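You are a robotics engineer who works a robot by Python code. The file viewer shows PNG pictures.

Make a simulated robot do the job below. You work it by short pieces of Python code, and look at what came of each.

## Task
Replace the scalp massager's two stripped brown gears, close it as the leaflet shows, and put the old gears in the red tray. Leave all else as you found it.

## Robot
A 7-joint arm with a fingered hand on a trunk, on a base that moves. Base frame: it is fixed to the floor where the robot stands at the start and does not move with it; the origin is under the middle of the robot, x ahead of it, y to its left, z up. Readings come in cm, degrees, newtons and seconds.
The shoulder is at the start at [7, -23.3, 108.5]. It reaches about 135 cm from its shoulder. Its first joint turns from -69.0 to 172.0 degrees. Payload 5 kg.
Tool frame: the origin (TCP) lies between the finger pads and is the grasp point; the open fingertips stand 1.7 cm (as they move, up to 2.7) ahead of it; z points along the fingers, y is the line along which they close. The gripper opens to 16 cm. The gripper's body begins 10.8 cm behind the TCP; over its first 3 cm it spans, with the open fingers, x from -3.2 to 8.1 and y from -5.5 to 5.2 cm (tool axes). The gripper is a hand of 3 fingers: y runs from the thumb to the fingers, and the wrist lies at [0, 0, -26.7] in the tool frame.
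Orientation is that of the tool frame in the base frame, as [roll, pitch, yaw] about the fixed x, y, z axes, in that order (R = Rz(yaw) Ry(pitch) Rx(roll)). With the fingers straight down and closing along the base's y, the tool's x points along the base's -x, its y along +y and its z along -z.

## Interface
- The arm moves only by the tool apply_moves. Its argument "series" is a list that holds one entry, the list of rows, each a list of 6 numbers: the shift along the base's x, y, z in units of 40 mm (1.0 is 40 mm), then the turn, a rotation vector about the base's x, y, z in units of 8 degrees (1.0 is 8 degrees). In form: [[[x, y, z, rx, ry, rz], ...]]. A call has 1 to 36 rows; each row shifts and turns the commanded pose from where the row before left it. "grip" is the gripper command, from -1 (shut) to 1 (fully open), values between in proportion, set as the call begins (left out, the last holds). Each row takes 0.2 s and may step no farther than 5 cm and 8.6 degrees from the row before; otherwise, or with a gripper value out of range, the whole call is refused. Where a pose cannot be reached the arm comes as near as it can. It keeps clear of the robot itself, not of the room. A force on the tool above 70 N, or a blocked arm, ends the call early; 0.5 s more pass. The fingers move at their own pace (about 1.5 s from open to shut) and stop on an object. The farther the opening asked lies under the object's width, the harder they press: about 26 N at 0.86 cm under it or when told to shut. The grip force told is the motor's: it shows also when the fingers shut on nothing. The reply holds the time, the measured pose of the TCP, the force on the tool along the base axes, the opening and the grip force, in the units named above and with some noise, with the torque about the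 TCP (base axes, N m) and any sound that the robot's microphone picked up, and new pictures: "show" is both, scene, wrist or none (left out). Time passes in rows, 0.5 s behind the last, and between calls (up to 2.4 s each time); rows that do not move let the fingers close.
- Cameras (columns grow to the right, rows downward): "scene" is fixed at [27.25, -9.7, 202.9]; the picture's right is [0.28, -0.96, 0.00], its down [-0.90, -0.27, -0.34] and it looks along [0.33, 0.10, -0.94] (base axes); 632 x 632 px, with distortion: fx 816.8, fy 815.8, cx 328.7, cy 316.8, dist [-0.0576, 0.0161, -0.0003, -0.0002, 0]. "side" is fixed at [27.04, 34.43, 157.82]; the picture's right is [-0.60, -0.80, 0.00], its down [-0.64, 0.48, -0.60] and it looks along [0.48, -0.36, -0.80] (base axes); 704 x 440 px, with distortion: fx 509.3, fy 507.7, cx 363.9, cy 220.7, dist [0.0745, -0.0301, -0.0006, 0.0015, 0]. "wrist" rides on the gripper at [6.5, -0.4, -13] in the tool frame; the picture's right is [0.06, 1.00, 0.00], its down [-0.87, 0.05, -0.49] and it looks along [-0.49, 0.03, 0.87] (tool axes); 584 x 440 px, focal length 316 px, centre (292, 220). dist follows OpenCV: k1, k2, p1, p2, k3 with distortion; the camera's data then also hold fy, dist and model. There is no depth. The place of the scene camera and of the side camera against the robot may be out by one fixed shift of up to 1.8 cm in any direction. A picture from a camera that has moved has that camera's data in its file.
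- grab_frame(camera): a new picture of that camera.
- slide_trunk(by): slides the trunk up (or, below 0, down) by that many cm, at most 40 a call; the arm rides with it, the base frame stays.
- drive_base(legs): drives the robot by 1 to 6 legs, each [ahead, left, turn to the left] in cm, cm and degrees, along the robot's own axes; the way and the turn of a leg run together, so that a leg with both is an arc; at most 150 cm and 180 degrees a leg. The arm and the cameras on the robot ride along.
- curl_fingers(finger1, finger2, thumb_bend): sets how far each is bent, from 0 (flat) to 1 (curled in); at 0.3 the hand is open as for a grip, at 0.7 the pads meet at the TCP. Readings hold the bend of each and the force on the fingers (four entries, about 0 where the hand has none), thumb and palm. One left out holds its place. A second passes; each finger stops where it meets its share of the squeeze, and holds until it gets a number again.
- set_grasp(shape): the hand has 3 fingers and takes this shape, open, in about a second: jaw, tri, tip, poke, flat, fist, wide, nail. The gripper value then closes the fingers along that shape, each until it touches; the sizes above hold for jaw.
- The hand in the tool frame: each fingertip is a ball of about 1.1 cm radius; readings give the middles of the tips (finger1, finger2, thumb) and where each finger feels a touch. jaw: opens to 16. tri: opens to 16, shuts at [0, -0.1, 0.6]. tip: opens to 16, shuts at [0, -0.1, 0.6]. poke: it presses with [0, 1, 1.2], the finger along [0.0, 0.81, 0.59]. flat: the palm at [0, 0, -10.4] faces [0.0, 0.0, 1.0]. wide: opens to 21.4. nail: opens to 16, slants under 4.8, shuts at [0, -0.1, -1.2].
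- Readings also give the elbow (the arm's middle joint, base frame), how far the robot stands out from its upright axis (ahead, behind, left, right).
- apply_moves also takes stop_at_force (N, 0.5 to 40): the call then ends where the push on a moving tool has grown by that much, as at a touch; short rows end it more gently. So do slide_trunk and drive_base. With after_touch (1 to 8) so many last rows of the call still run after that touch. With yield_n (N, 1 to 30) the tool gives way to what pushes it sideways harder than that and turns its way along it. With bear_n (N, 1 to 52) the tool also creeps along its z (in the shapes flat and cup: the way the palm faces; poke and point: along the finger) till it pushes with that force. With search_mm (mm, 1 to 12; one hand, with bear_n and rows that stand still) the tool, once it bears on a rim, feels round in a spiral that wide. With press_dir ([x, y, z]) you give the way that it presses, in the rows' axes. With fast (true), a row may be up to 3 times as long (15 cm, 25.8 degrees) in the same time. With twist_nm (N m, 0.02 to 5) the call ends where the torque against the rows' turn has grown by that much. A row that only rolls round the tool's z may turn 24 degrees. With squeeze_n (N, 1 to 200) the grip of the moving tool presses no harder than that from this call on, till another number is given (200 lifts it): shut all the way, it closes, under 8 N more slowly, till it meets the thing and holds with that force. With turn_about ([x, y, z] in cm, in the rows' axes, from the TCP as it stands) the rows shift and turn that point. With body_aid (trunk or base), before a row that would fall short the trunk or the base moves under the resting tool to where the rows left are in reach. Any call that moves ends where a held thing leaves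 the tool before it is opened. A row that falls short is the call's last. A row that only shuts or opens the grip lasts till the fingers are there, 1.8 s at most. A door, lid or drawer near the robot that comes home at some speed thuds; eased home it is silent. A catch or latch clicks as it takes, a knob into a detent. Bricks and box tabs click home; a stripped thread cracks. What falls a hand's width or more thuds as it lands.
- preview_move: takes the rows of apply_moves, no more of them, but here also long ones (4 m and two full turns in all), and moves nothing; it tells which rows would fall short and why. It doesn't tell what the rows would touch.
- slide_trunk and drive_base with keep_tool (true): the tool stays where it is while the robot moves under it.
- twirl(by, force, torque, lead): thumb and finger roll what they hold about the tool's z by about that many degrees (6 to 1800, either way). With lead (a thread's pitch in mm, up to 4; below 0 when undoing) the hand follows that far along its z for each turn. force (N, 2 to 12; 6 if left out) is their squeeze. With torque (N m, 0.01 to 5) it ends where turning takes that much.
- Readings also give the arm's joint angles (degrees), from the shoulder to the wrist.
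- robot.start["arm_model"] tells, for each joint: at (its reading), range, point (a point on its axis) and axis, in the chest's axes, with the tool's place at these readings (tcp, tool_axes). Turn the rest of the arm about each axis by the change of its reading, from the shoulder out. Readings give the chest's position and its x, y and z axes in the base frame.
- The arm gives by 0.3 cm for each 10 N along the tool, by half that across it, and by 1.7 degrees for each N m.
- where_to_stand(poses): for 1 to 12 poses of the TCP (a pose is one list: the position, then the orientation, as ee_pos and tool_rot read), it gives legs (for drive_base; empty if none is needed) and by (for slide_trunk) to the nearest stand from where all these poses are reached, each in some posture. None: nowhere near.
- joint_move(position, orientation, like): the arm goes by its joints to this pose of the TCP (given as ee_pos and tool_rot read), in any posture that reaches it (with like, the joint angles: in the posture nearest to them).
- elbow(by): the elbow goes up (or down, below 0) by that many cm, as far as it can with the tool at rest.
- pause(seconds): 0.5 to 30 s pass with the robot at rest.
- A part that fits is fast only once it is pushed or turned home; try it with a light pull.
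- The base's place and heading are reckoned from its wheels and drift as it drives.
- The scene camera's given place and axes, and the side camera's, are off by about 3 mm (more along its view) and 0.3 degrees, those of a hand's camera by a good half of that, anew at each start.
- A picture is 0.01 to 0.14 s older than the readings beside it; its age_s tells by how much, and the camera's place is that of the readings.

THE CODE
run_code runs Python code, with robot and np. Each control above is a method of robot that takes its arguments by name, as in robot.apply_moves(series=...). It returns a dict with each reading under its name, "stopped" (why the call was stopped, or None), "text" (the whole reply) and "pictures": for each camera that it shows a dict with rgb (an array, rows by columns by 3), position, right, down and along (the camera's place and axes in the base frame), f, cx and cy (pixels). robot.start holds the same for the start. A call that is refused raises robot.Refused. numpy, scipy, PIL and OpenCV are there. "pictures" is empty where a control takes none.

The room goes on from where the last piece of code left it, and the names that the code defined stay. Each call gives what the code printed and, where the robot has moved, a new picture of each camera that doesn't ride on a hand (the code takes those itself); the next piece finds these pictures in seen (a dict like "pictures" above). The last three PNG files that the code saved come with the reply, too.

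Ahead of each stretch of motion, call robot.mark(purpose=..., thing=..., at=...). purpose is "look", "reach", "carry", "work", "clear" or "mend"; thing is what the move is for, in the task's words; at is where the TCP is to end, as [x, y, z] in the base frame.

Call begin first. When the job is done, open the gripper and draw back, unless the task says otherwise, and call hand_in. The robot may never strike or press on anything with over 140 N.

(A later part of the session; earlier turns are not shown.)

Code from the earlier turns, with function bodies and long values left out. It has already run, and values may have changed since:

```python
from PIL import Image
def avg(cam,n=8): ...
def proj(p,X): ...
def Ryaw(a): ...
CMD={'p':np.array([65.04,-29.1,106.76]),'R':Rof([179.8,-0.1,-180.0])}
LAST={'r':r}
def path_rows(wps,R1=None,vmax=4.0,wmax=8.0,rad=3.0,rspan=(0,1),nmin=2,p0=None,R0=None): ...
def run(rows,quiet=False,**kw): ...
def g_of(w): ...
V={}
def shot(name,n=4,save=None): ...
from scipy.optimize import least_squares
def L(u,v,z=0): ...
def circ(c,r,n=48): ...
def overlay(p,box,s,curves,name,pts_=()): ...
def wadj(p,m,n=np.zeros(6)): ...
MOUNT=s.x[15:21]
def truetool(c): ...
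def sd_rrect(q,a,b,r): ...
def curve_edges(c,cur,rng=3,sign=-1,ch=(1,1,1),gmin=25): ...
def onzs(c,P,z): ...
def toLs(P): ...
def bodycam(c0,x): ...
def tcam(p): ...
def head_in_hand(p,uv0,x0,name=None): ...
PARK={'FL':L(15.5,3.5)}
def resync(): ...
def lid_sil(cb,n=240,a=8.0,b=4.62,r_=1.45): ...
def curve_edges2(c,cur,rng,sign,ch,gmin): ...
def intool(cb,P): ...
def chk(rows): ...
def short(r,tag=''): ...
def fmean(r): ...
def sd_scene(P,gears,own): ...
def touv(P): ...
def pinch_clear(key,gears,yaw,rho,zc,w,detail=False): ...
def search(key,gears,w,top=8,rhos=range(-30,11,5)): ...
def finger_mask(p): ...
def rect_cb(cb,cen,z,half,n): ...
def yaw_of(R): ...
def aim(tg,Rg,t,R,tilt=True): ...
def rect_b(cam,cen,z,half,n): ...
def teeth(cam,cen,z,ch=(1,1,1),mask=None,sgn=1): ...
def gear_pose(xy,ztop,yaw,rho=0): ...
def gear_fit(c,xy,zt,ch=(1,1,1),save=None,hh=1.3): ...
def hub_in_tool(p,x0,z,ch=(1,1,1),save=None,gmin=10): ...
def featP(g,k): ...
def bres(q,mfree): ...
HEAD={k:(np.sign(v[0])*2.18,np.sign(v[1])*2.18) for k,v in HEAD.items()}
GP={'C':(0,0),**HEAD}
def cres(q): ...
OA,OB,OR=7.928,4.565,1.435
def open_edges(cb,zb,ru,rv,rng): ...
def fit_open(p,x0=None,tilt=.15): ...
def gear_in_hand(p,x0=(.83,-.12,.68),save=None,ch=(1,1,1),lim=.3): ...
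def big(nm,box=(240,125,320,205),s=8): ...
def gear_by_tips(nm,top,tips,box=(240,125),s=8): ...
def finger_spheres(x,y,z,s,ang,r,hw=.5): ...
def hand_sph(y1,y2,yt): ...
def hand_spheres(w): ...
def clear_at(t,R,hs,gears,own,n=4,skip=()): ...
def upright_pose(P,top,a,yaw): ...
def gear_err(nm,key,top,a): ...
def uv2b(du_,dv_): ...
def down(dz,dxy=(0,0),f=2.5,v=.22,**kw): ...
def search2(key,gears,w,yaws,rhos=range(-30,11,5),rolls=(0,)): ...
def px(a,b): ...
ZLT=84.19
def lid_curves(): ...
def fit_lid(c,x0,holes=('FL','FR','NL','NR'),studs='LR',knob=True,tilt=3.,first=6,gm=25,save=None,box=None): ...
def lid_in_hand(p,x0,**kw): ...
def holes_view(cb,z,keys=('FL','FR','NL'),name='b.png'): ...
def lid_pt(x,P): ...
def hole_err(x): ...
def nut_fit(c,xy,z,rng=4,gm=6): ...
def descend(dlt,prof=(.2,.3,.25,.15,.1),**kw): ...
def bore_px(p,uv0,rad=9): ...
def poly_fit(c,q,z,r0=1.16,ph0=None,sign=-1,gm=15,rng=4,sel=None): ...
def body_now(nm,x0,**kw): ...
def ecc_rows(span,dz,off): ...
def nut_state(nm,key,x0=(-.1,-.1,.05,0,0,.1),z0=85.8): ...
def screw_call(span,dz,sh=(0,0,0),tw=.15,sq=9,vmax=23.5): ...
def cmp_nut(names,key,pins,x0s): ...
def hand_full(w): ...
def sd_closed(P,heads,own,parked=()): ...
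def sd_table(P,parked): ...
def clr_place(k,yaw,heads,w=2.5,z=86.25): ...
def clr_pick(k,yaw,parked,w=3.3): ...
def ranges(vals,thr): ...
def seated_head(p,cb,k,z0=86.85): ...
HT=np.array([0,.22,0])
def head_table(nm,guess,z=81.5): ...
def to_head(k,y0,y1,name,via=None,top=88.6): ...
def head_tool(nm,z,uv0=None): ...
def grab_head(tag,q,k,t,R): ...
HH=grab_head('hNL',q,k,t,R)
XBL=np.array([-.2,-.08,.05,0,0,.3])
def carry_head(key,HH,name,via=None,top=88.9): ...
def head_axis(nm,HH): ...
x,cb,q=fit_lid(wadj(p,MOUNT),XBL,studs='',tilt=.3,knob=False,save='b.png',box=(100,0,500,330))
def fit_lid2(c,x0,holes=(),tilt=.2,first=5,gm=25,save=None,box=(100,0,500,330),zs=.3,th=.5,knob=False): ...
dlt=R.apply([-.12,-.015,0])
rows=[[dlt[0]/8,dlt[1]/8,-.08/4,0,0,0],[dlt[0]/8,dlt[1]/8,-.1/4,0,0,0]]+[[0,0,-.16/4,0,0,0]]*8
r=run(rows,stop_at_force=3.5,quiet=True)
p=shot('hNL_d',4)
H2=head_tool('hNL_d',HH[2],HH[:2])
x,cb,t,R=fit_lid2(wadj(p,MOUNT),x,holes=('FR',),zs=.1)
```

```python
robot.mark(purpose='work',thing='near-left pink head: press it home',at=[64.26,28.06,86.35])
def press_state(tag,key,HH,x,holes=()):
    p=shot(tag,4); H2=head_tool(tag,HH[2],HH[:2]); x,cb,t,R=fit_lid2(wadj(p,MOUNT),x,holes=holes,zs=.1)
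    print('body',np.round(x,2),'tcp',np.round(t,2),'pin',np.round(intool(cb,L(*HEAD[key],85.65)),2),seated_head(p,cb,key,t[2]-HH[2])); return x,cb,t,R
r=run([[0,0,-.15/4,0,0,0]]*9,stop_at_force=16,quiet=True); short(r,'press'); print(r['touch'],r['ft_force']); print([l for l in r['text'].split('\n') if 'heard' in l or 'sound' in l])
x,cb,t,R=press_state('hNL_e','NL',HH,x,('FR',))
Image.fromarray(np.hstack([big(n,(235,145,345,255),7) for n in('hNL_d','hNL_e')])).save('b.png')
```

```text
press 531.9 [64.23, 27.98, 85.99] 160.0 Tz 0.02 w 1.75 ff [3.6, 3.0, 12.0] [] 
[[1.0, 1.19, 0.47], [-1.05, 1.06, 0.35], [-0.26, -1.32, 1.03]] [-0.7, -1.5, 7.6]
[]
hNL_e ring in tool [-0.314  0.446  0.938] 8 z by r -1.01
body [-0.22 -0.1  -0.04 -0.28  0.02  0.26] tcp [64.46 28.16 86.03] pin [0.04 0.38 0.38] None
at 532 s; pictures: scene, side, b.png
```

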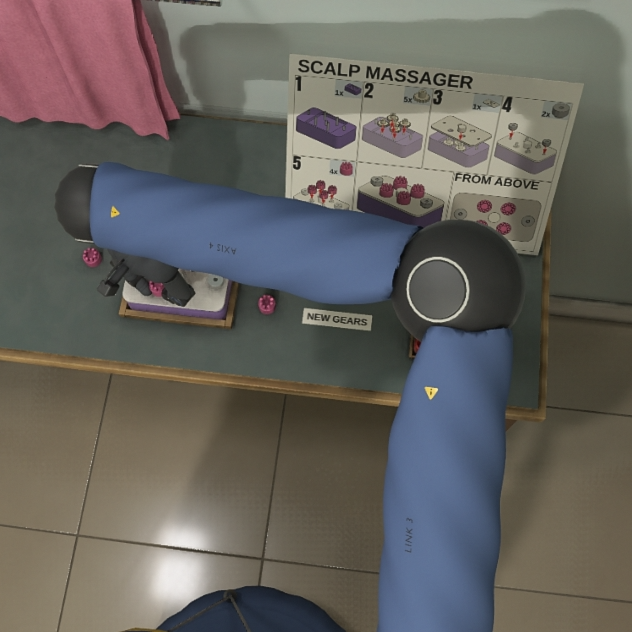

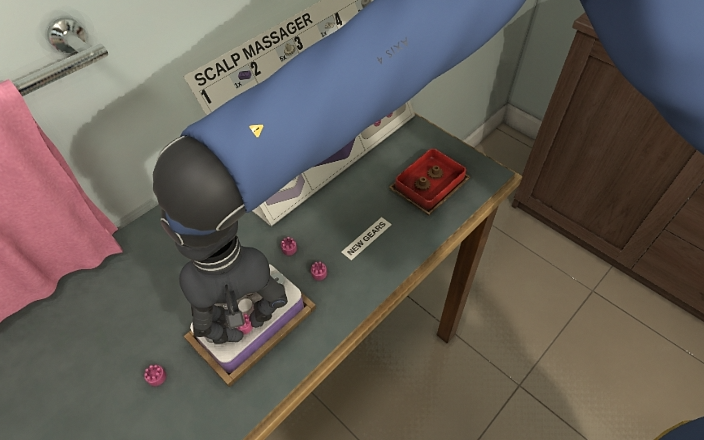

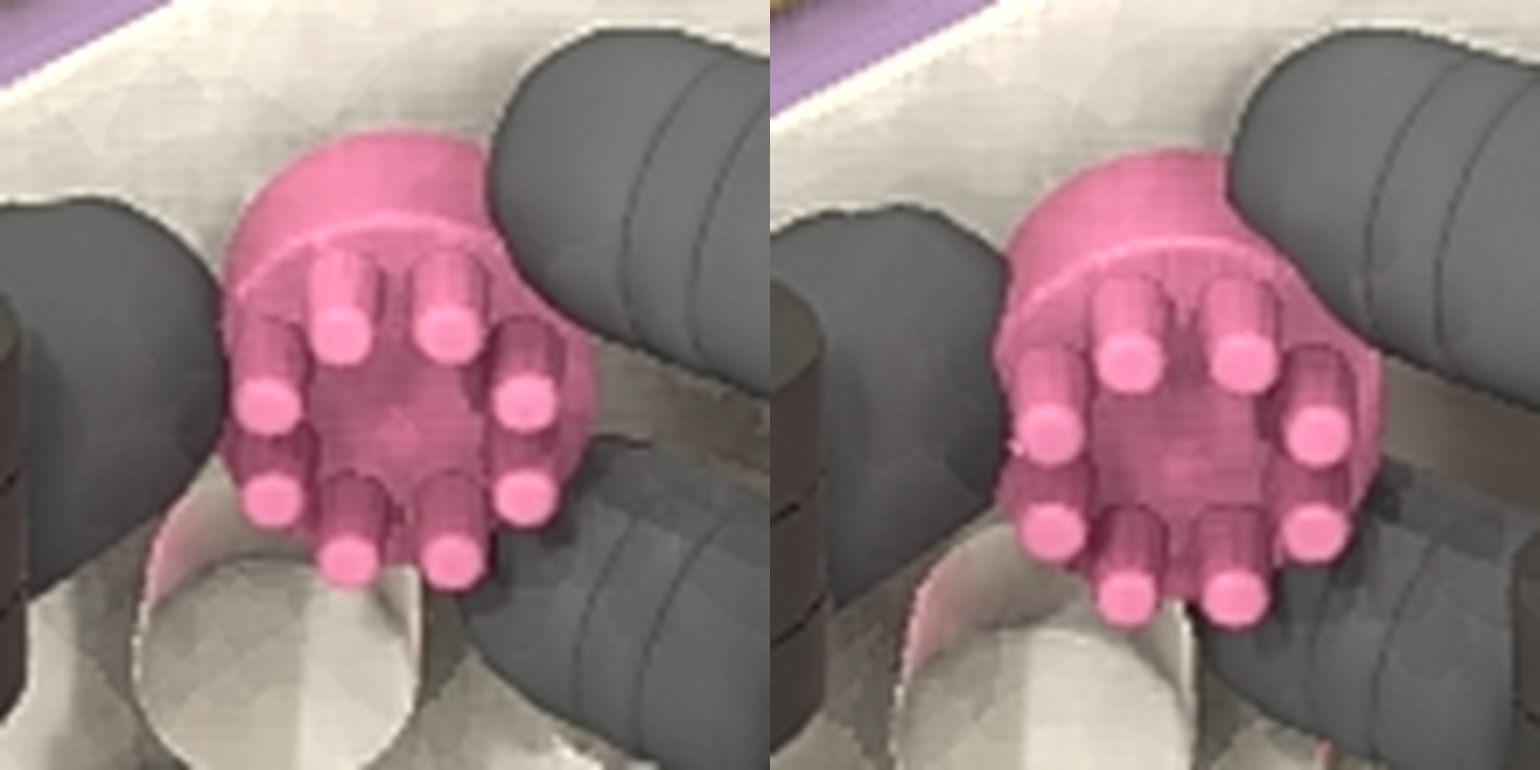

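```python
r=run([[0,0,.2/4,0,0,0],[0,0,.35/4,0,0,0],[0,0,.4/4,0,0,0]],grip=g_of(2.5),quiet=True); short(r,'up'); print(r.get('touch'))
p=shot('hNL_f',8,'w.png'); x,cb,t,R=fit_lid2(wadj(p,MOUNT),x,holes=('FR',),zs=.1)
print('body',np.round(x,2),'tcp',np.round(t,2),'pin',np.round(intool(cb,L(*HEAD['NL'],85.65)),2),seated_head(p,cb,'NL',86.9))
holes_view(cb,85.65,('FR',),'c.png')
s=avg('side',12); V['side_hNL']=s; Image.fromarray(s['rgb']).crop((205,285,285,365)).resize((880,880),Image.LANCZOS).save('b.png')
```

```text
up 532.9 [64.33, 28.01, 86.62] 160.0 Tz -0.03 w 2.37 ff [1.2, 1.0, 0.6] [] 
[[0.92, 1.48, 0.57], [-0.78, 1.39, 0.55], [0.11, -0.87, 0.39]]
body [-0.16 -0.18 -0.03 -0.1   0.17  0.3 ] tcp [64.46 28.18 86.62] pin [0.03 0.37 0.97] {'n': 8, 'z': np.float64(87.04), 'lat': np.float64(-0.01), 'r': np.float64(0.888), 'd': np.float64(0.5), 'z_by_r': np.float64(87.01)}
at 533 s; pictures: scene, side, w.png, c.png, b.png
```

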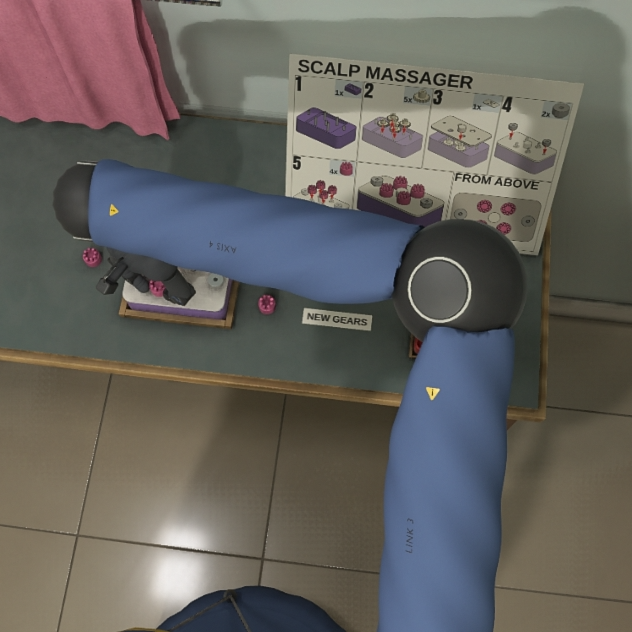

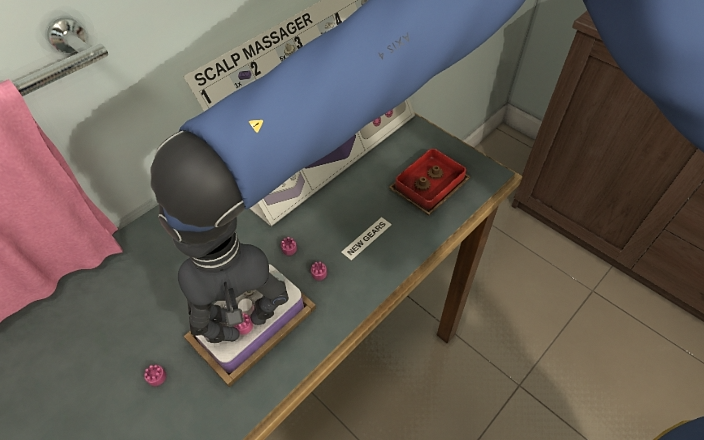

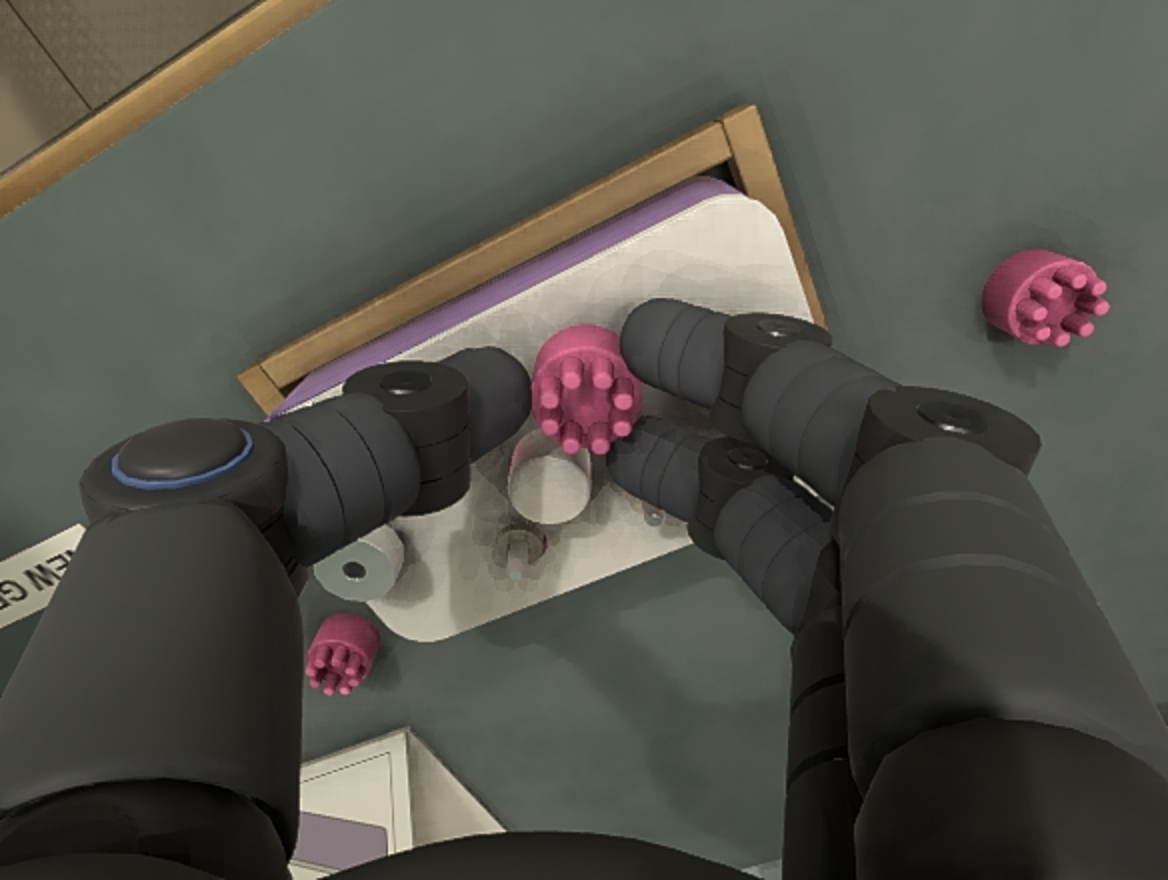

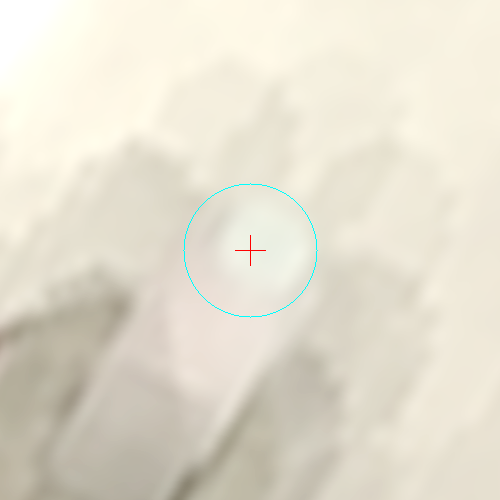

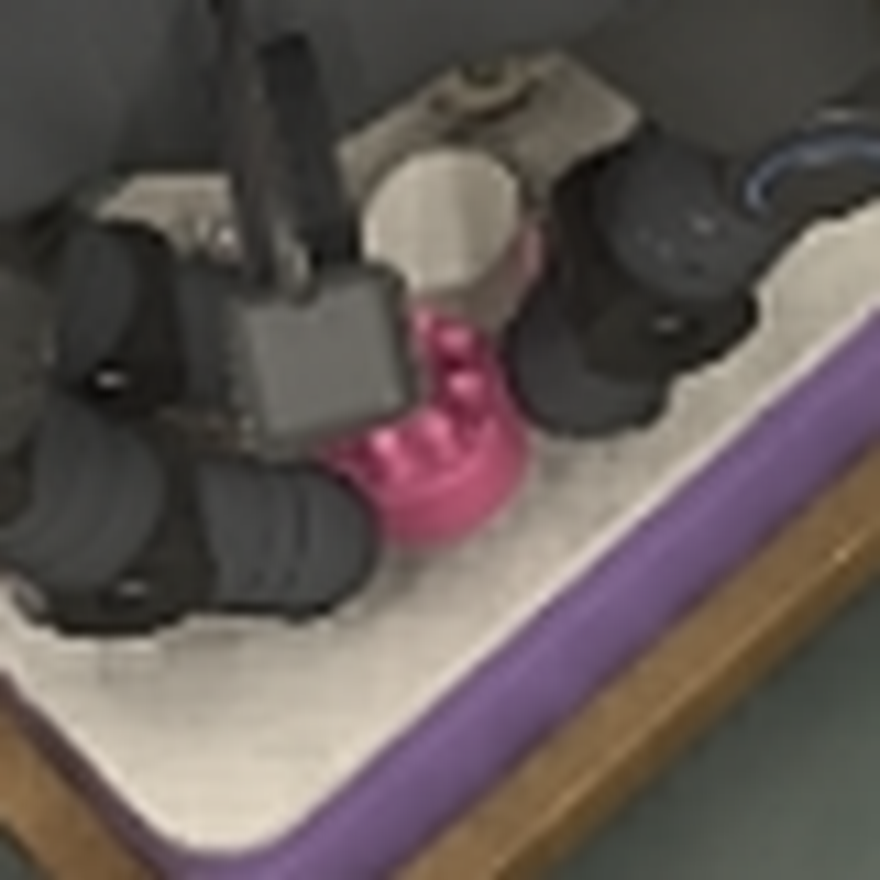

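```python
r=run([[0,0,.25/4,0,0,0]],quiet=True) if False else None
r=run([[0,0,.2/4,0,0,0],[0]*6,[0]*6,[0]*6],grip=-1,squeeze_n=25,quiet=True); short(r,'close'); print(r['touch'],r['finger_force'])
r=run([[0,0,-.13/4,0,0,0]]*8,stop_at_force=18,quiet=True); short(r,'press'); print(r['touch'],r['ft_force']); print(r['text'][-300:])
p=shot('hNL_g2',6,'w.png'); x,cb,t,R=fit_lid2(wadj(p,MOUNT),x,holes=('FR',),zs=.1)
print('body',np.round(x,2),'tcp',np.round(t,2),'pin',np.round(intool(cb,L(*HEAD['NL'],85.65)),2),seated_head(p,cb,'NL',86.9))
```

```text
close 533.9 [64.26, 27.93, 86.84] 160.0 Tz 0.01 w 2.0 ff [11.2, 10.2, 20.4] ['mean force: [-0.05, -1.86, -0.3]'] 
[[0.99, 1.44, 0.55], [-0.9, 1.25, 0.51], [0.13, -0.9, 0.62]] 25.3
press 535.8 [64.24, 27.99, 86.42] 160.1 Tz 0.02 w 2.01 ff [13.9, 12.8, 24.8] ['heard: snap'] 
[[1.02, 1.41, 0.49], [-0.95, 1.28, 0.5], [0.03, -0.9, 0.42]] [0.5, -2.1, 14.2]
llow a turn about the tool's z of: [50.0, -160.0]
trunk travel left (down, up): [-47.4, 46.6]
robot x, y, heading: [-0.06, -0.04, -0.1]
stands out: [70.2, 28.0, 35.6, 31.1]
chest position: [0.33, -0.25, 108.39]
chest axes: [[1.0, 0.0, -0.0036], [0.0, 1.0, 0.0011], [0.0036, -0.0011, 1.0]]
heard: snap
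body [-0.26 -0.12 -0.03 -0.22  0.08  0.28] tcp [64.43 28.15 86.49] pin [0.02 0.4  0.84] {'n': 8, 'z': np.float64(86.84), 'lat': np.float64(0.0), 'r': np.float64(0.893), 'd': np.float64(0.49), 'z_by_r': np.float64(86.89)}
at 536 s; pictures: scene, side, w.png
```

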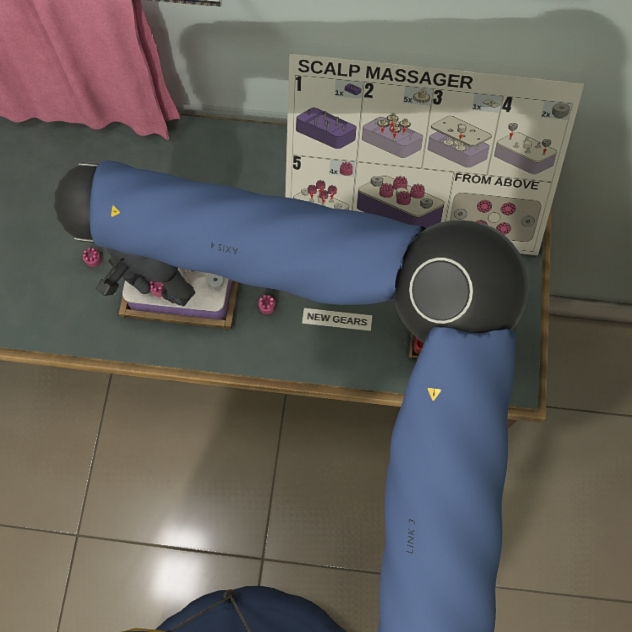

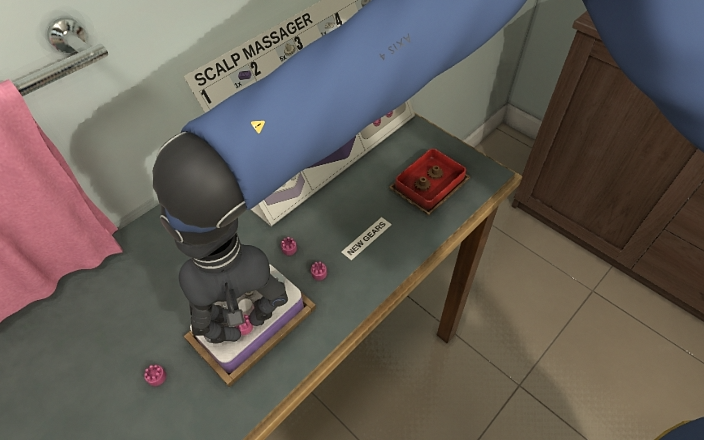

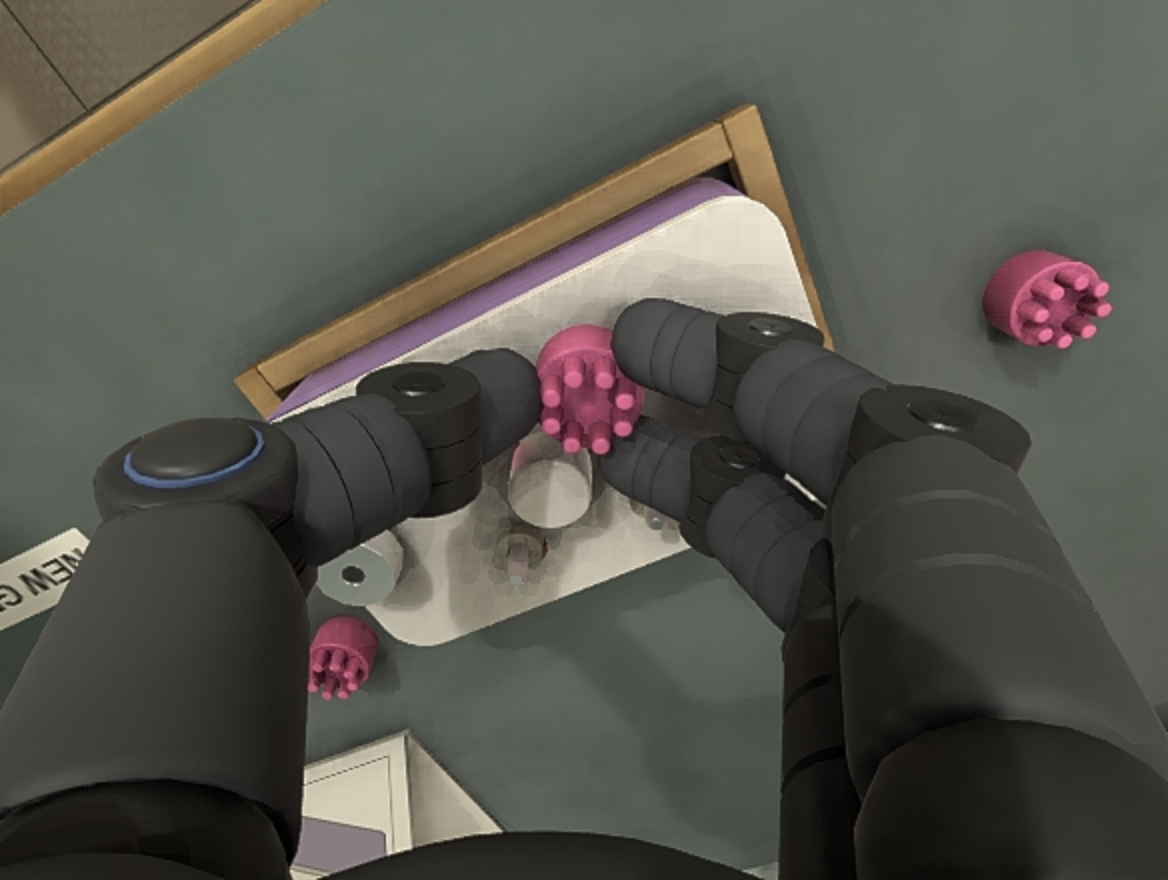

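```python
r=run([[0,0,.25/4,0,0,0],[0,0,.25/4,0,0,0],[0,0,.13/4,0,0,0]]+[[0]*6]*3,quiet=True); short(r,'pull')
fz=fmean(r)[2]
if fz>-1.5:
    r=run([[0,0,(fz+2.3)*.04/4,0,0,0]]+[[0]*6]*3,quiet=True); short(r,'pull')
p=shot('hNL_pull',4); x,cb,t,R=fit_lid2(wadj(p,MOUNT),x,holes=('FR',),zs=.3)
print('body',np.round(x,2),'tcp',np.round(t,2),seated_head(p,cb,'NL',86.9))
```

```text
pull 537.1 [64.2, 28.04, 86.51] 160.1 Tz 0.04 w 2.01 ff [13.0, 12.1, 22.4] ['mean force: [0.3, -0.97, 3.75]'] 
pull 538.0 [64.19, 28.14, 86.76] 160.1 Tz 0.04 w 2.0 ff [11.8, 11.6, 19.9] ['mean force: [0.52, -1.18, -0.97]'] 
body [-0.26  0.    0.04 -0.26 -0.02  0.3 ] tcp [64.42 28.14 86.69] {'n': 8, 'z': np.float64(86.84), 'lat': np.float64(0.02), 'r': np.float64(0.894), 'd': np.float64(0.49), 'z_by_r': np.float64(86.91)}
at 538 s; pictures: scene, side
```

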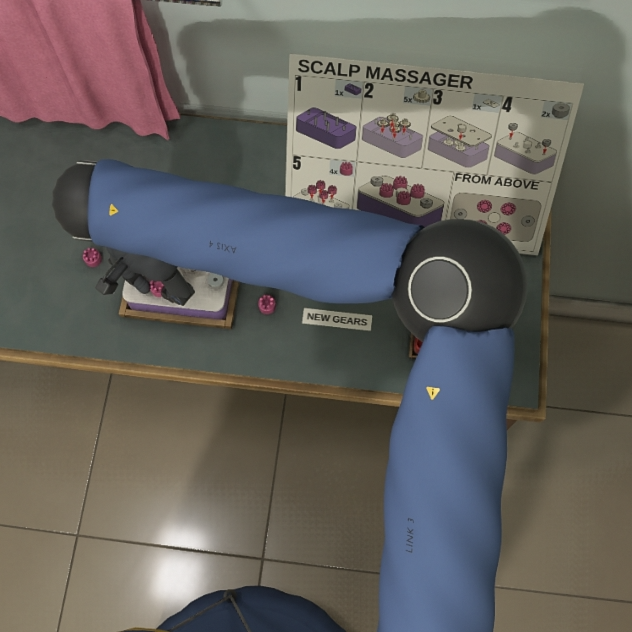

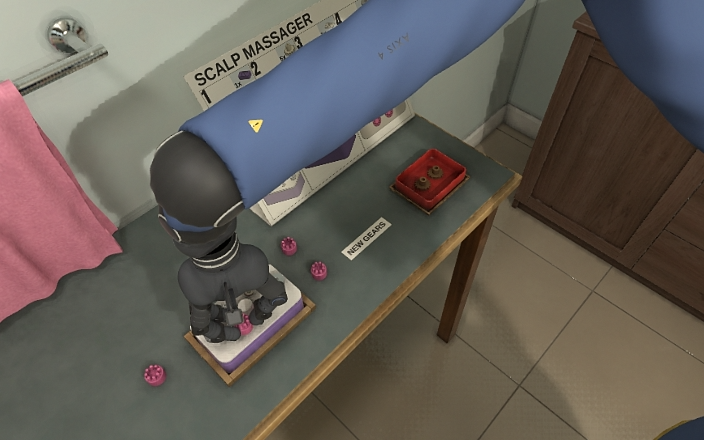

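```python
r=run([[0,0,.11/4,0,0,0]]+[[0]*6]*3,quiet=True); short(r,'pull'); fz=fmean(r)[2]
p=shot('hNL_pull2',3); x,cb,t,R=fit_lid2(wadj(p,MOUNT),x,holes=('FR',),zs=.3); s_=seated_head(p,cb,'NL',86.9); print(np.round(x,2),s_)
def leave_head(name,w=2.75):
    robot.mark(purpose='clear',thing=name,at=(CMD['p']+[0,0,2]).tolist())
    r=run([[0]*6,[0,0,.35/4,0,0,0],[0,0,.7/4,0,0,0],[0,0,.8/4,0,0,0]],grip=g_of(w),quiet=True); short(r,'open'); print(r.get('touch')); return r
if fz<-1.8 and s_['z']<86.93:
    r=leave_head('near-left pink head'); p=shot('hNL_done',4); x,cb,t,R=fit_lid2(wadj(p,MOUNT),x,holes=('FR',),zs=.3); print(np.round(x,2),seated_head(p,cb,'NL',86.85),t)
    rows=to_head('FL',-20,30,'far-left pink head',top=89.3); print(len(rows))
    r=run(rows,grip=g_of(3.3),quiet=True); short(r,'hover')
    p=shot('hFL_h',4,'w.png'); q,k,t,R=head_table('hFL_h',PARK['FL'])
```

```text
pull 538.9 [64.18, 28.14, 86.79] 160.1 Tz 0.01 w 2.0 ff [11.5, 11.3, 19.0] ['mean force: [1.34, -0.73, -2.12]'] 
[-0.26 -0.    0.05 -0.19  0.02  0.32] {'n': 8, 'z': np.float64(86.82), 'lat': np.float64(0.03), 'r': np.float64(0.895), 'd': np.float64(0.49), 'z_by_r': np.float64(86.9)}
open 540.7 [64.27, 28.02, 88.51] 160.1 Tz -0.01 w 2.7 ff [0.0, 0.0, 0.0] [] 
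None
[-0.2  -0.09 -0.02 -0.04  0.16  0.29] {'n': 8, 'z': np.float64(86.76), 'lat': np.float64(0.0), 'r': np.float64(0.899), 'd': np.float64(0.42), 'z_by_r': np.float64(86.91)} [64.4365899  28.14876165 88.59040552]
12
hover 544.5 [68.12, 42.59, 84.64] -149.9 Tz -0.02 w 3.14 ff [0.0, 0.0, 0.0] [] 
hFL_h ring [67.957 42.643  0.901] 8 z by r 81.67 in tool [0.04 0.08 3.15]
at 544 s; pictures: scene, side, w.png
```

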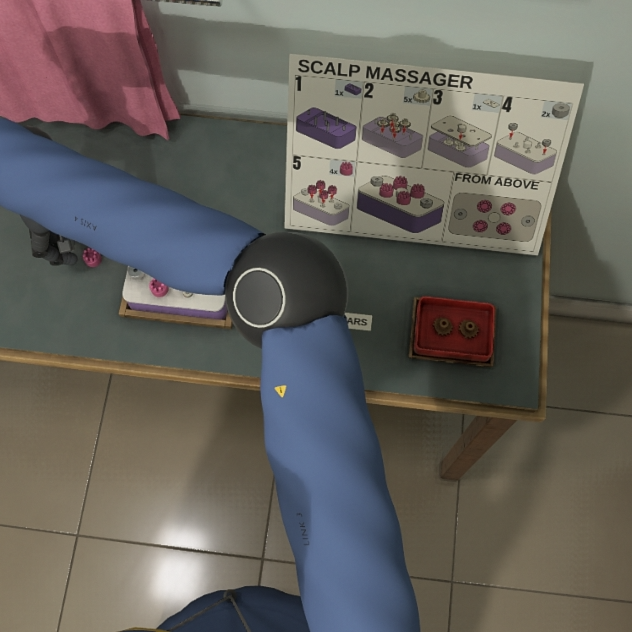

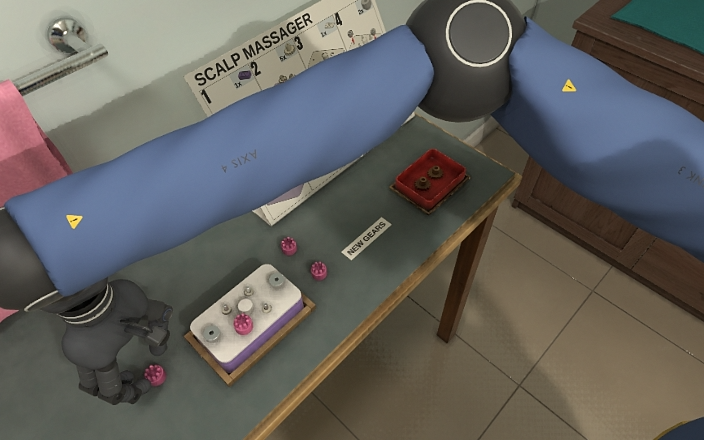

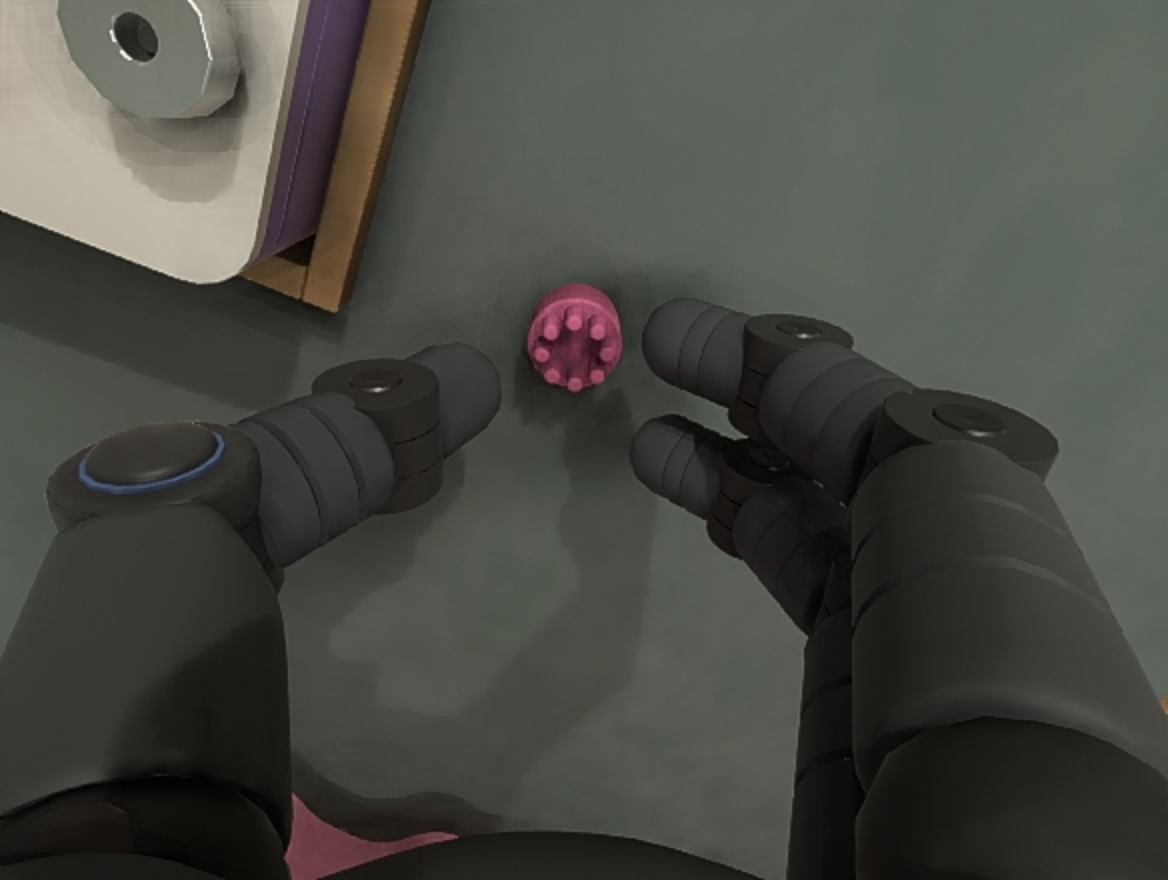

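```python
resync()
def clr2(k,yaw,heads,y1,yt,z,H=(-.03,.36,0)):
    R=Ryaw(yaw); t=L(*HEAD[k],z)-R.apply(H); S,r,who=hand_sph(y1,y1,yt); d=sd_closed(touv(t+R.apply(S)),heads,k); return min((round(float((v-r).min()),2),n) for n,v in d.items())
for k_,hs,rg in(('FL',['NL'],range(20,45,3)),('NR',['NL','FL'],range(70,100,4)),('FR',['NL','FL','NR'],range(153,175,3))):
    for y in rg: print(k_,y,clr2(k_,y,hs,2.04,-1.8,86.35),clr2(k_,y,hs,2.37,-2.55,86.8))
def grab_head(tag,q,k,t,R,sq=25):
    dlt=R.apply(np.r_[k[:2]-HT[:2],0]); dlt[2]=81.08-t[2]
    r=descend(dlt,(.16,.26,.26,.17,.1,.05)); short(r,'down'); print(r['ft_force'])
    p=shot(tag+'_p',3); q,k,t,R=head_table(tag+'_p',q)
    if np.abs(k[:2]-HT[:2]).max()<.25 and max(r['finger forces'])<2:
        r=run(np.zeros((4,6)),grip=-1,squeeze_n=sq,quiet=True); short(r,'close'); print(r['touch'],r['fingertips'])
    p=shot(tag+'_g',4); Image.fromarray(np.hstack([big(n,(235,145,345,255),7) for n in(tag+'_p',tag+'_g')])).save('b.png')
    return head_tool(tag+'_g',k[2])
HH=grab_head('hFL',q,k,t,R)
```

```text
FL 20 (0.18, 'nutL') (0.08, 'pinFR')
FL 23 (0.25, 'nutL') (0.14, 'nutL')
FL 26 (0.28, 'headNL') (0.16, 'nutL')
FL 29 (0.18, 'headNL') (0.2, 'nutL')
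FL 32 (0.09, 'headNL') (0.13, 'headNL')
FL 35 (0.0, 'headNL') (0.02, 'headNL')
FL 38 (-0.1, 'headNL') (-0.09, 'headNL')
FL 41 (-0.2, 'headNL') (-0.19, 'headNL')
FL 44 (-0.28, 'headNL') (-0.28, 'headNL')
NR 70 (-0.09, 'headNL') (-0.08, 'headNL')
NR 74 (0.04, 'headNL') (0.05, 'headNL')
NR 78 (0.16, 'headNL') (0.2, 'headNL')
NR 82 (0.28, 'headNL') (0.36, 'headNL')
NR 86 (0.42, 'headNL') (0.21, 'pinFR')
NR 90 (0.39, 'knob') (0.09, 'pinFR')
NR 94 (0.24, 'knob') (0.1, 'pinFR')
NR 98 (0.09, 'knob') (0.13, 'pinFR')
FR 153 (-0.3, 'headNR') (-0.29, 'headNR')
FR 156 (-0.21, 'headNR') (-0.21, 'headNR')
FR 159 (-0.12, 'headNR') (-0.11, 'headNR')
FR 162 (-0.03, 'headNR') (-0.15, 'headFL')
FR 165 (-0.08, 'headFL') (-0.28, 'headFL')
FR 168 (-0.22, 'headFL') (-0.4, 'headFL')
FR 171 (-0.3, 'headFL') (-0.51, 'headFL')
FR 174 (-0.3, 'headFL') (-0.61, 'headFL')
down 545.9 [67.98, 42.45, 81.08] -149.9 Tz -0.02 w 3.16 ff [0.8, 0.7, 0.1] [] 
[0.2, -0.1, 1.5]
hFL_p ring [67.849 42.649  0.892] 8 z by r 81.51 in tool [ 0.02  0.22 -0.45]
close 547.2 [67.95, 42.46, 80.88] -149.7 Tz 0.0 w 1.68 ff [13.0, 10.2, 20.4] ['mean force: [-0.58, 0.1, 1.83]'] 
[[1.06, 1.21, 0.55], [-0.96, 1.37, 0.54], [-0.1, -0.87, 0.5]] [[1.49, 1.94, 0.57], [-1.44, 1.68, 0.52], [0.01, -1.73, 0.4]]
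hFL_g ring in tool [-0.007  0.404  0.91 ] 8 z by r -0.70
at 547 s; pictures: scene, side, b.png
```

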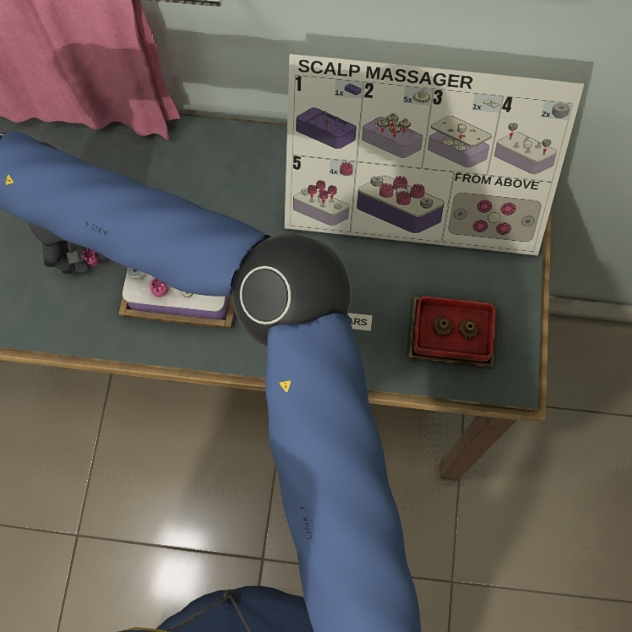

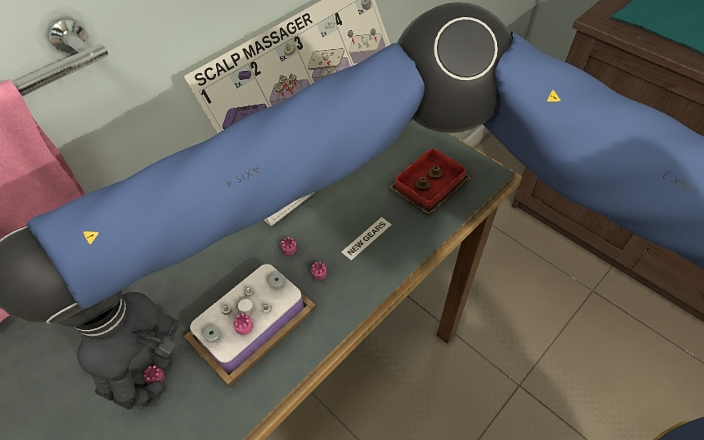

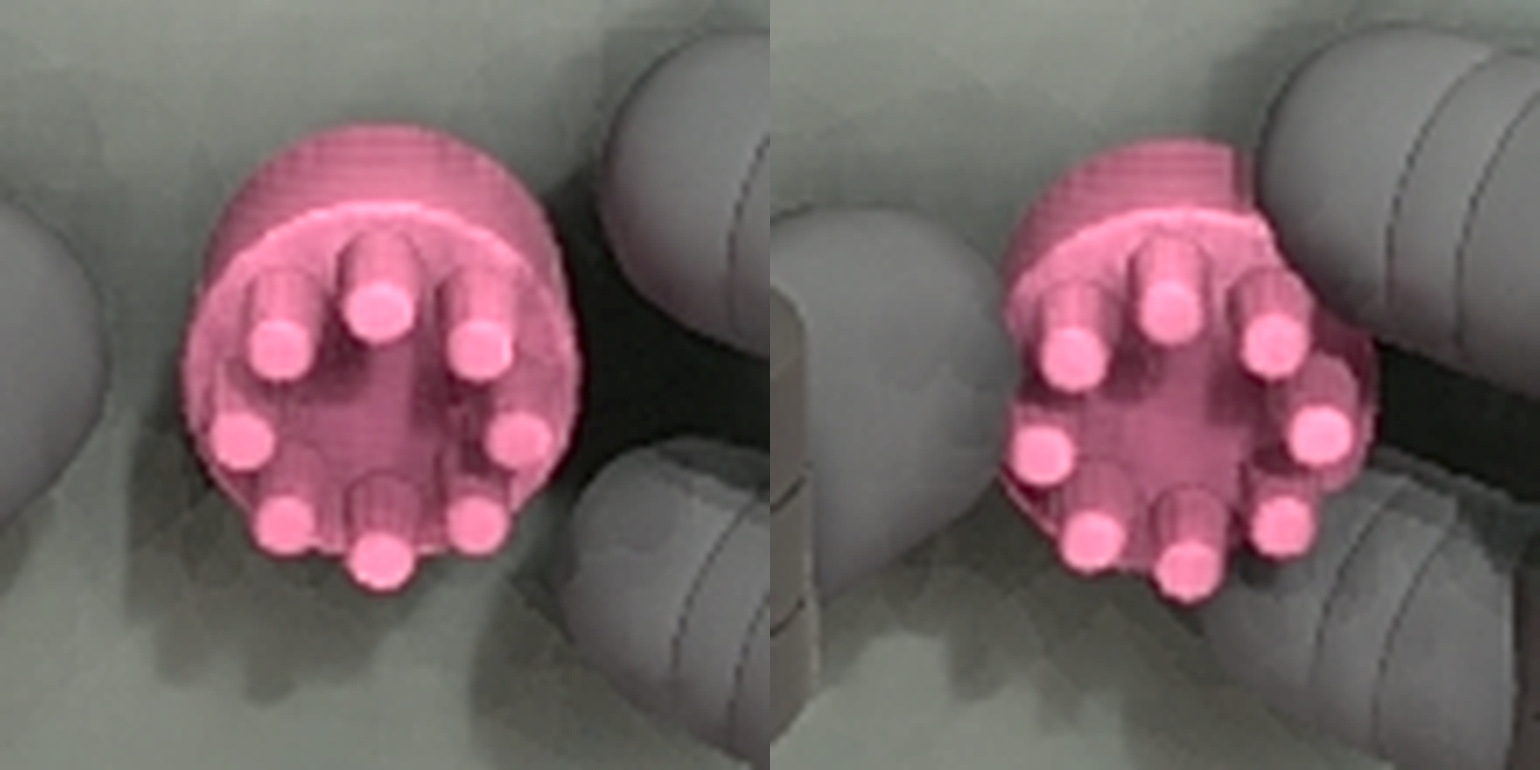

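```python
HH=np.array([.04,.40,-.55]); XBL=np.array([-.2,-.1,.03,0,0,.3])
def carry_head(key,HH,name,yaw=None,via=None,top=89.0):
    R1=CMD['R'] if yaw is None else Ryaw(yaw); tg=L(*HEAD[key],85.65+.5+2.33)+XBL[:3]-R1.apply(HH); tg[:2]-=(np.array(LAST['r']['ee_pos'])-CMD['p'])[:2]*.5
    robot.mark(purpose='carry',thing=name+' onto its pin',at=[tg[0],tg[1],86.35])
    p0=CMD['p']+[0,0,.3]; d=(tg-p0)[:2]; d/=np.linalg.norm(d)
    rows,_,_=path_rows([np.r_[p0[:2]+d*.3,top-.3]]+([] if via is None else via)+[np.r_[tg[:2],top+.2],tg],R1,vmax=2.6,rad=2.0,p0=p0,rspan=(.2,.8))
    rows=np.r_[[[0,0,.1/4,0,0,0],[0,0,.2/4,0,0,0]],rows]; chk(rows)
    r=run(rows,quiet=True); short(r,'hover'); print(r['touch']); return r
r=carry_head('FL',HH,'far-left pink head',yaw=28)
p=shot('hFL_c',6,'w.png'); H2=head_tool('hFL_c',HH[2],HH[:2])
head_axis('hFL_p',np.array([.02,.22,-.45])); head_axis('hFL_g',HH); head_axis('hFL_c',H2)
x,cb,t,R=fit_lid2(wadj(p,MOUNT),XBL,holes=('NR',),zs=.1,save='b.png',box=(60,0,500,330)); print(np.round(x,2),t,'pin',np.round(intool(cb,L(*HEAD['FL'],85.65)),2),seated_head(p,cb,'NL',86.8))
holes_view(cb,85.65,('FR','NR'),'c.png')
```

```text
hover 550.9 [68.86, 28.87, 88.01] -151.7 Tz 0.0 w 1.6 ff [15.1, 11.3, 20.1] [] 
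[[1.08, 1.17, 0.51], [-0.97, 1.2, 0.38], [-0.07, -0.96, 0.28]]
hFL_c ring in tool [0.029 0.398 0.917] 8 z by r -0.89
hFL_p free fit [ 0.02  0.23 -0.46] axis [-0.03  -0.009  0.999] 8
hFL_g free fit [-0.01  0.41 -0.43] axis [-0.08  -0.024  0.997] 8
hFL_c free fit [ 0.02  0.4  -0.51] axis [-0.112 -0.043  0.993] 8
Traceback (most recent call last):
  File "code224", line 13, in <module>
    x,cb,t,R=fit_lid2(wadj(p,MOUNT),XBL,holes=('NR',),zs=.1,save='b.png',box=(60,0,500,330)); print(np.round(x,2),t,'pin',np.round(intool(cb,L(*HEAD['FL'],85.65)),2),seated_head(p,cb,'NL',86.8))
             ~~~~~~~~^^^^^^^^^^^^^^^^^^^^^^^^^^^^^^^^^^^^^^^^^^^^^^^^^^^^^^^^^^^^^^^^^^^^^^^
  File "code216", line 19, in fit_lid2
    if save: overlay(cb,box,1300/(box[2]-box[0]),[(circ(L(*GP[k],ZLT),.8),1) for k in holes]+[(top[~vis],0),(top[vis]-[0,0,th],2)],save)
             ~~~~~~~^^^^^^^^^^^^^^^^^^^^^^^^^^^^^^^^^^^^^^^^^^^^^^^^^^^^^^^^^^^^^^^^^^^^^^^^^^^^^^^^^^^^^^^^^^^^^^^^^^^^^^^^^^^^^^^^^^^^
  File "code11", line 16, in overlay
    uv=(proj(p,c).reshape(-1,2)+.5-box[:2])*s
        ~~~~^^^^^
  File "code2", line 20, in proj
    uv,_=cv2.projectPoints(Y,np.zeros(3),np.zeros(3),K,d); return uv.reshape(-1,2).squeeze()
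                                                                  ^^^^^^^^^^
AttributeError: 'NoneType' object has no attribute 'reshape'
at 551 s; pictures: scene, side, w.png
```

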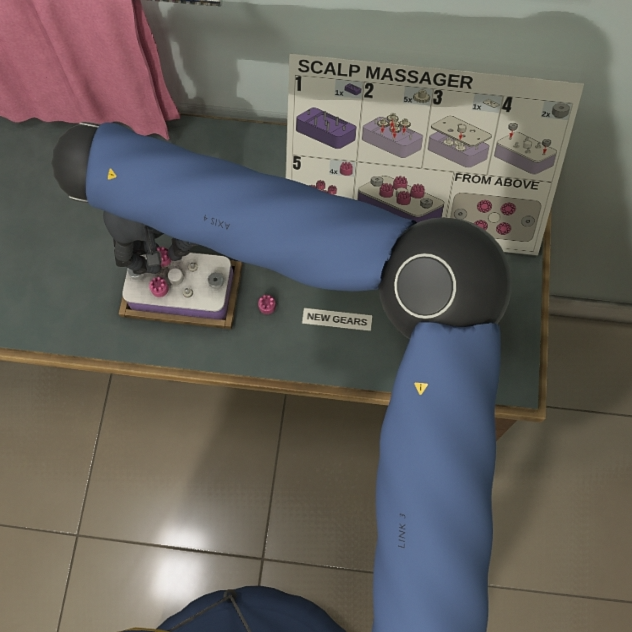

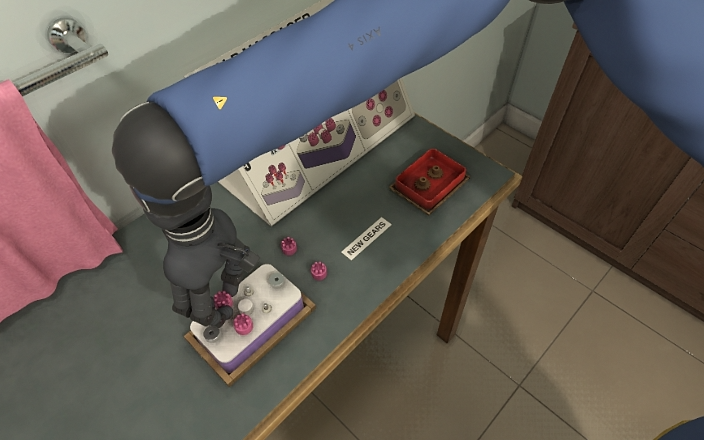

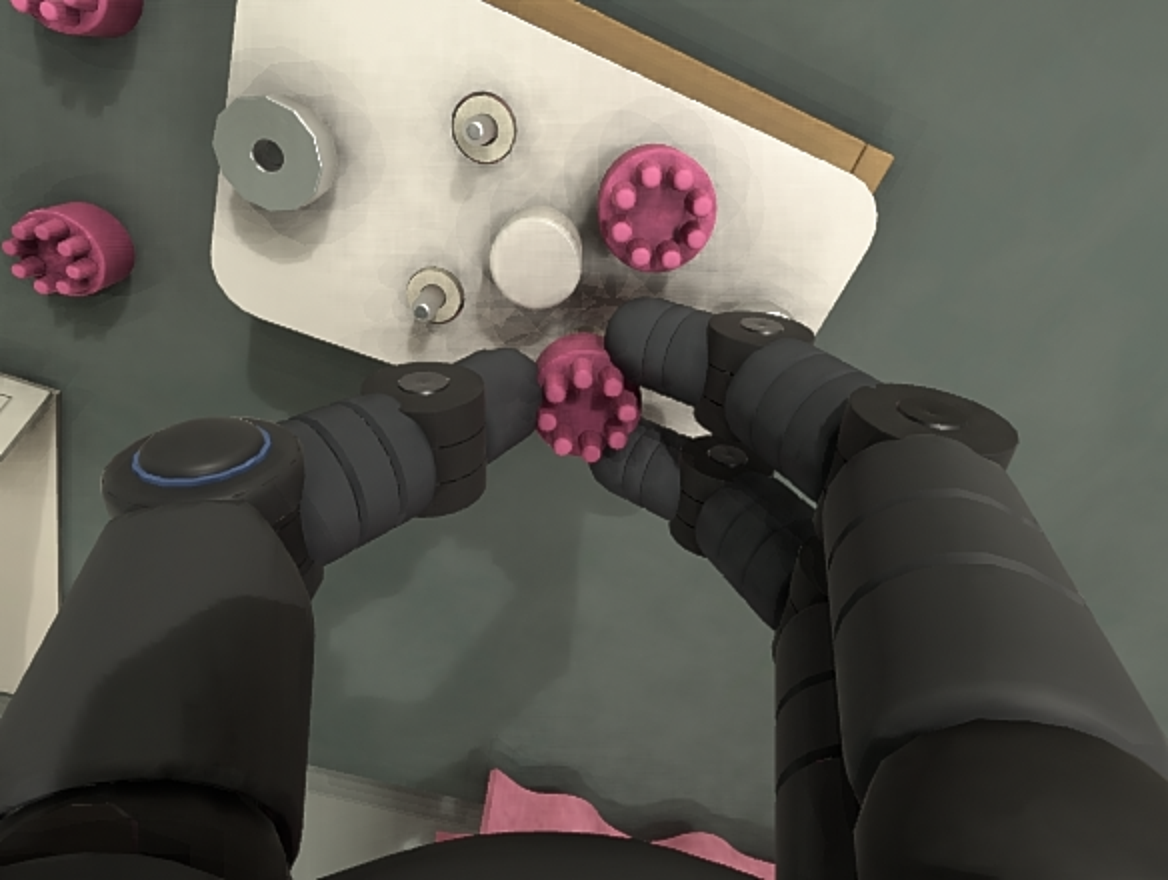

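```python
r=run(np.zeros((3,6)),grip=-1,squeeze_n=9,quiet=True); short(r,'ease'); print(r['touch'])
p=shot('hFL_c2',8); H2=head_tool('hFL_c2',HH[2],HH[:2]); c=tcam(p)
ce,a,n=head_in_hand(p,proj(c,H2),np.r_[H2,-.08,-.03],'b.png'); print(np.round(ce,2),np.round(a,3))
x,cb,t,R=fit_lid2(wadj(p,MOUNT),XBL,holes=('NR','FR'),zs=.1); print(np.round(x,2),t,'pin',np.round(intool(cb,L(*HEAD['FL'],85.65)),2),seated_head(p,cb,'NL',86.8))
holes_view(cb,85.65,('FR','NR'),'c.png')
```

```text
ease 552.0 [68.87, 28.87, 88.02] -151.8 Tz -0.02 w 1.53 ff [7.5, 4.8, 7.3] ['mean force: [0.33, 0.01, 0.02]'] 
[[1.12, 1.2, 0.56], [-0.94, 1.17, 0.56], [0.01, -1.0, 0.4]]
hFL_c2 ring in tool [0.044 0.295 0.908] 8 z by r -0.77
[-0.01  0.3  -0.45] [-0.086 -0.001  0.996]
[-0.09 -0.04  0.1   0.05 -0.06  0.26] [68.9472105  28.90672458 87.87577319] pin [-0.08  0.38  2.23] {'n': 8, 'z': np.float64(86.78), 'lat': np.float64(-0.01), 'r': np.float64(0.889), 'd': np.float64(0.21), 'z_by_r': np.float64(86.76)}
at 552 s; pictures: scene, side, b.png, c.png
```

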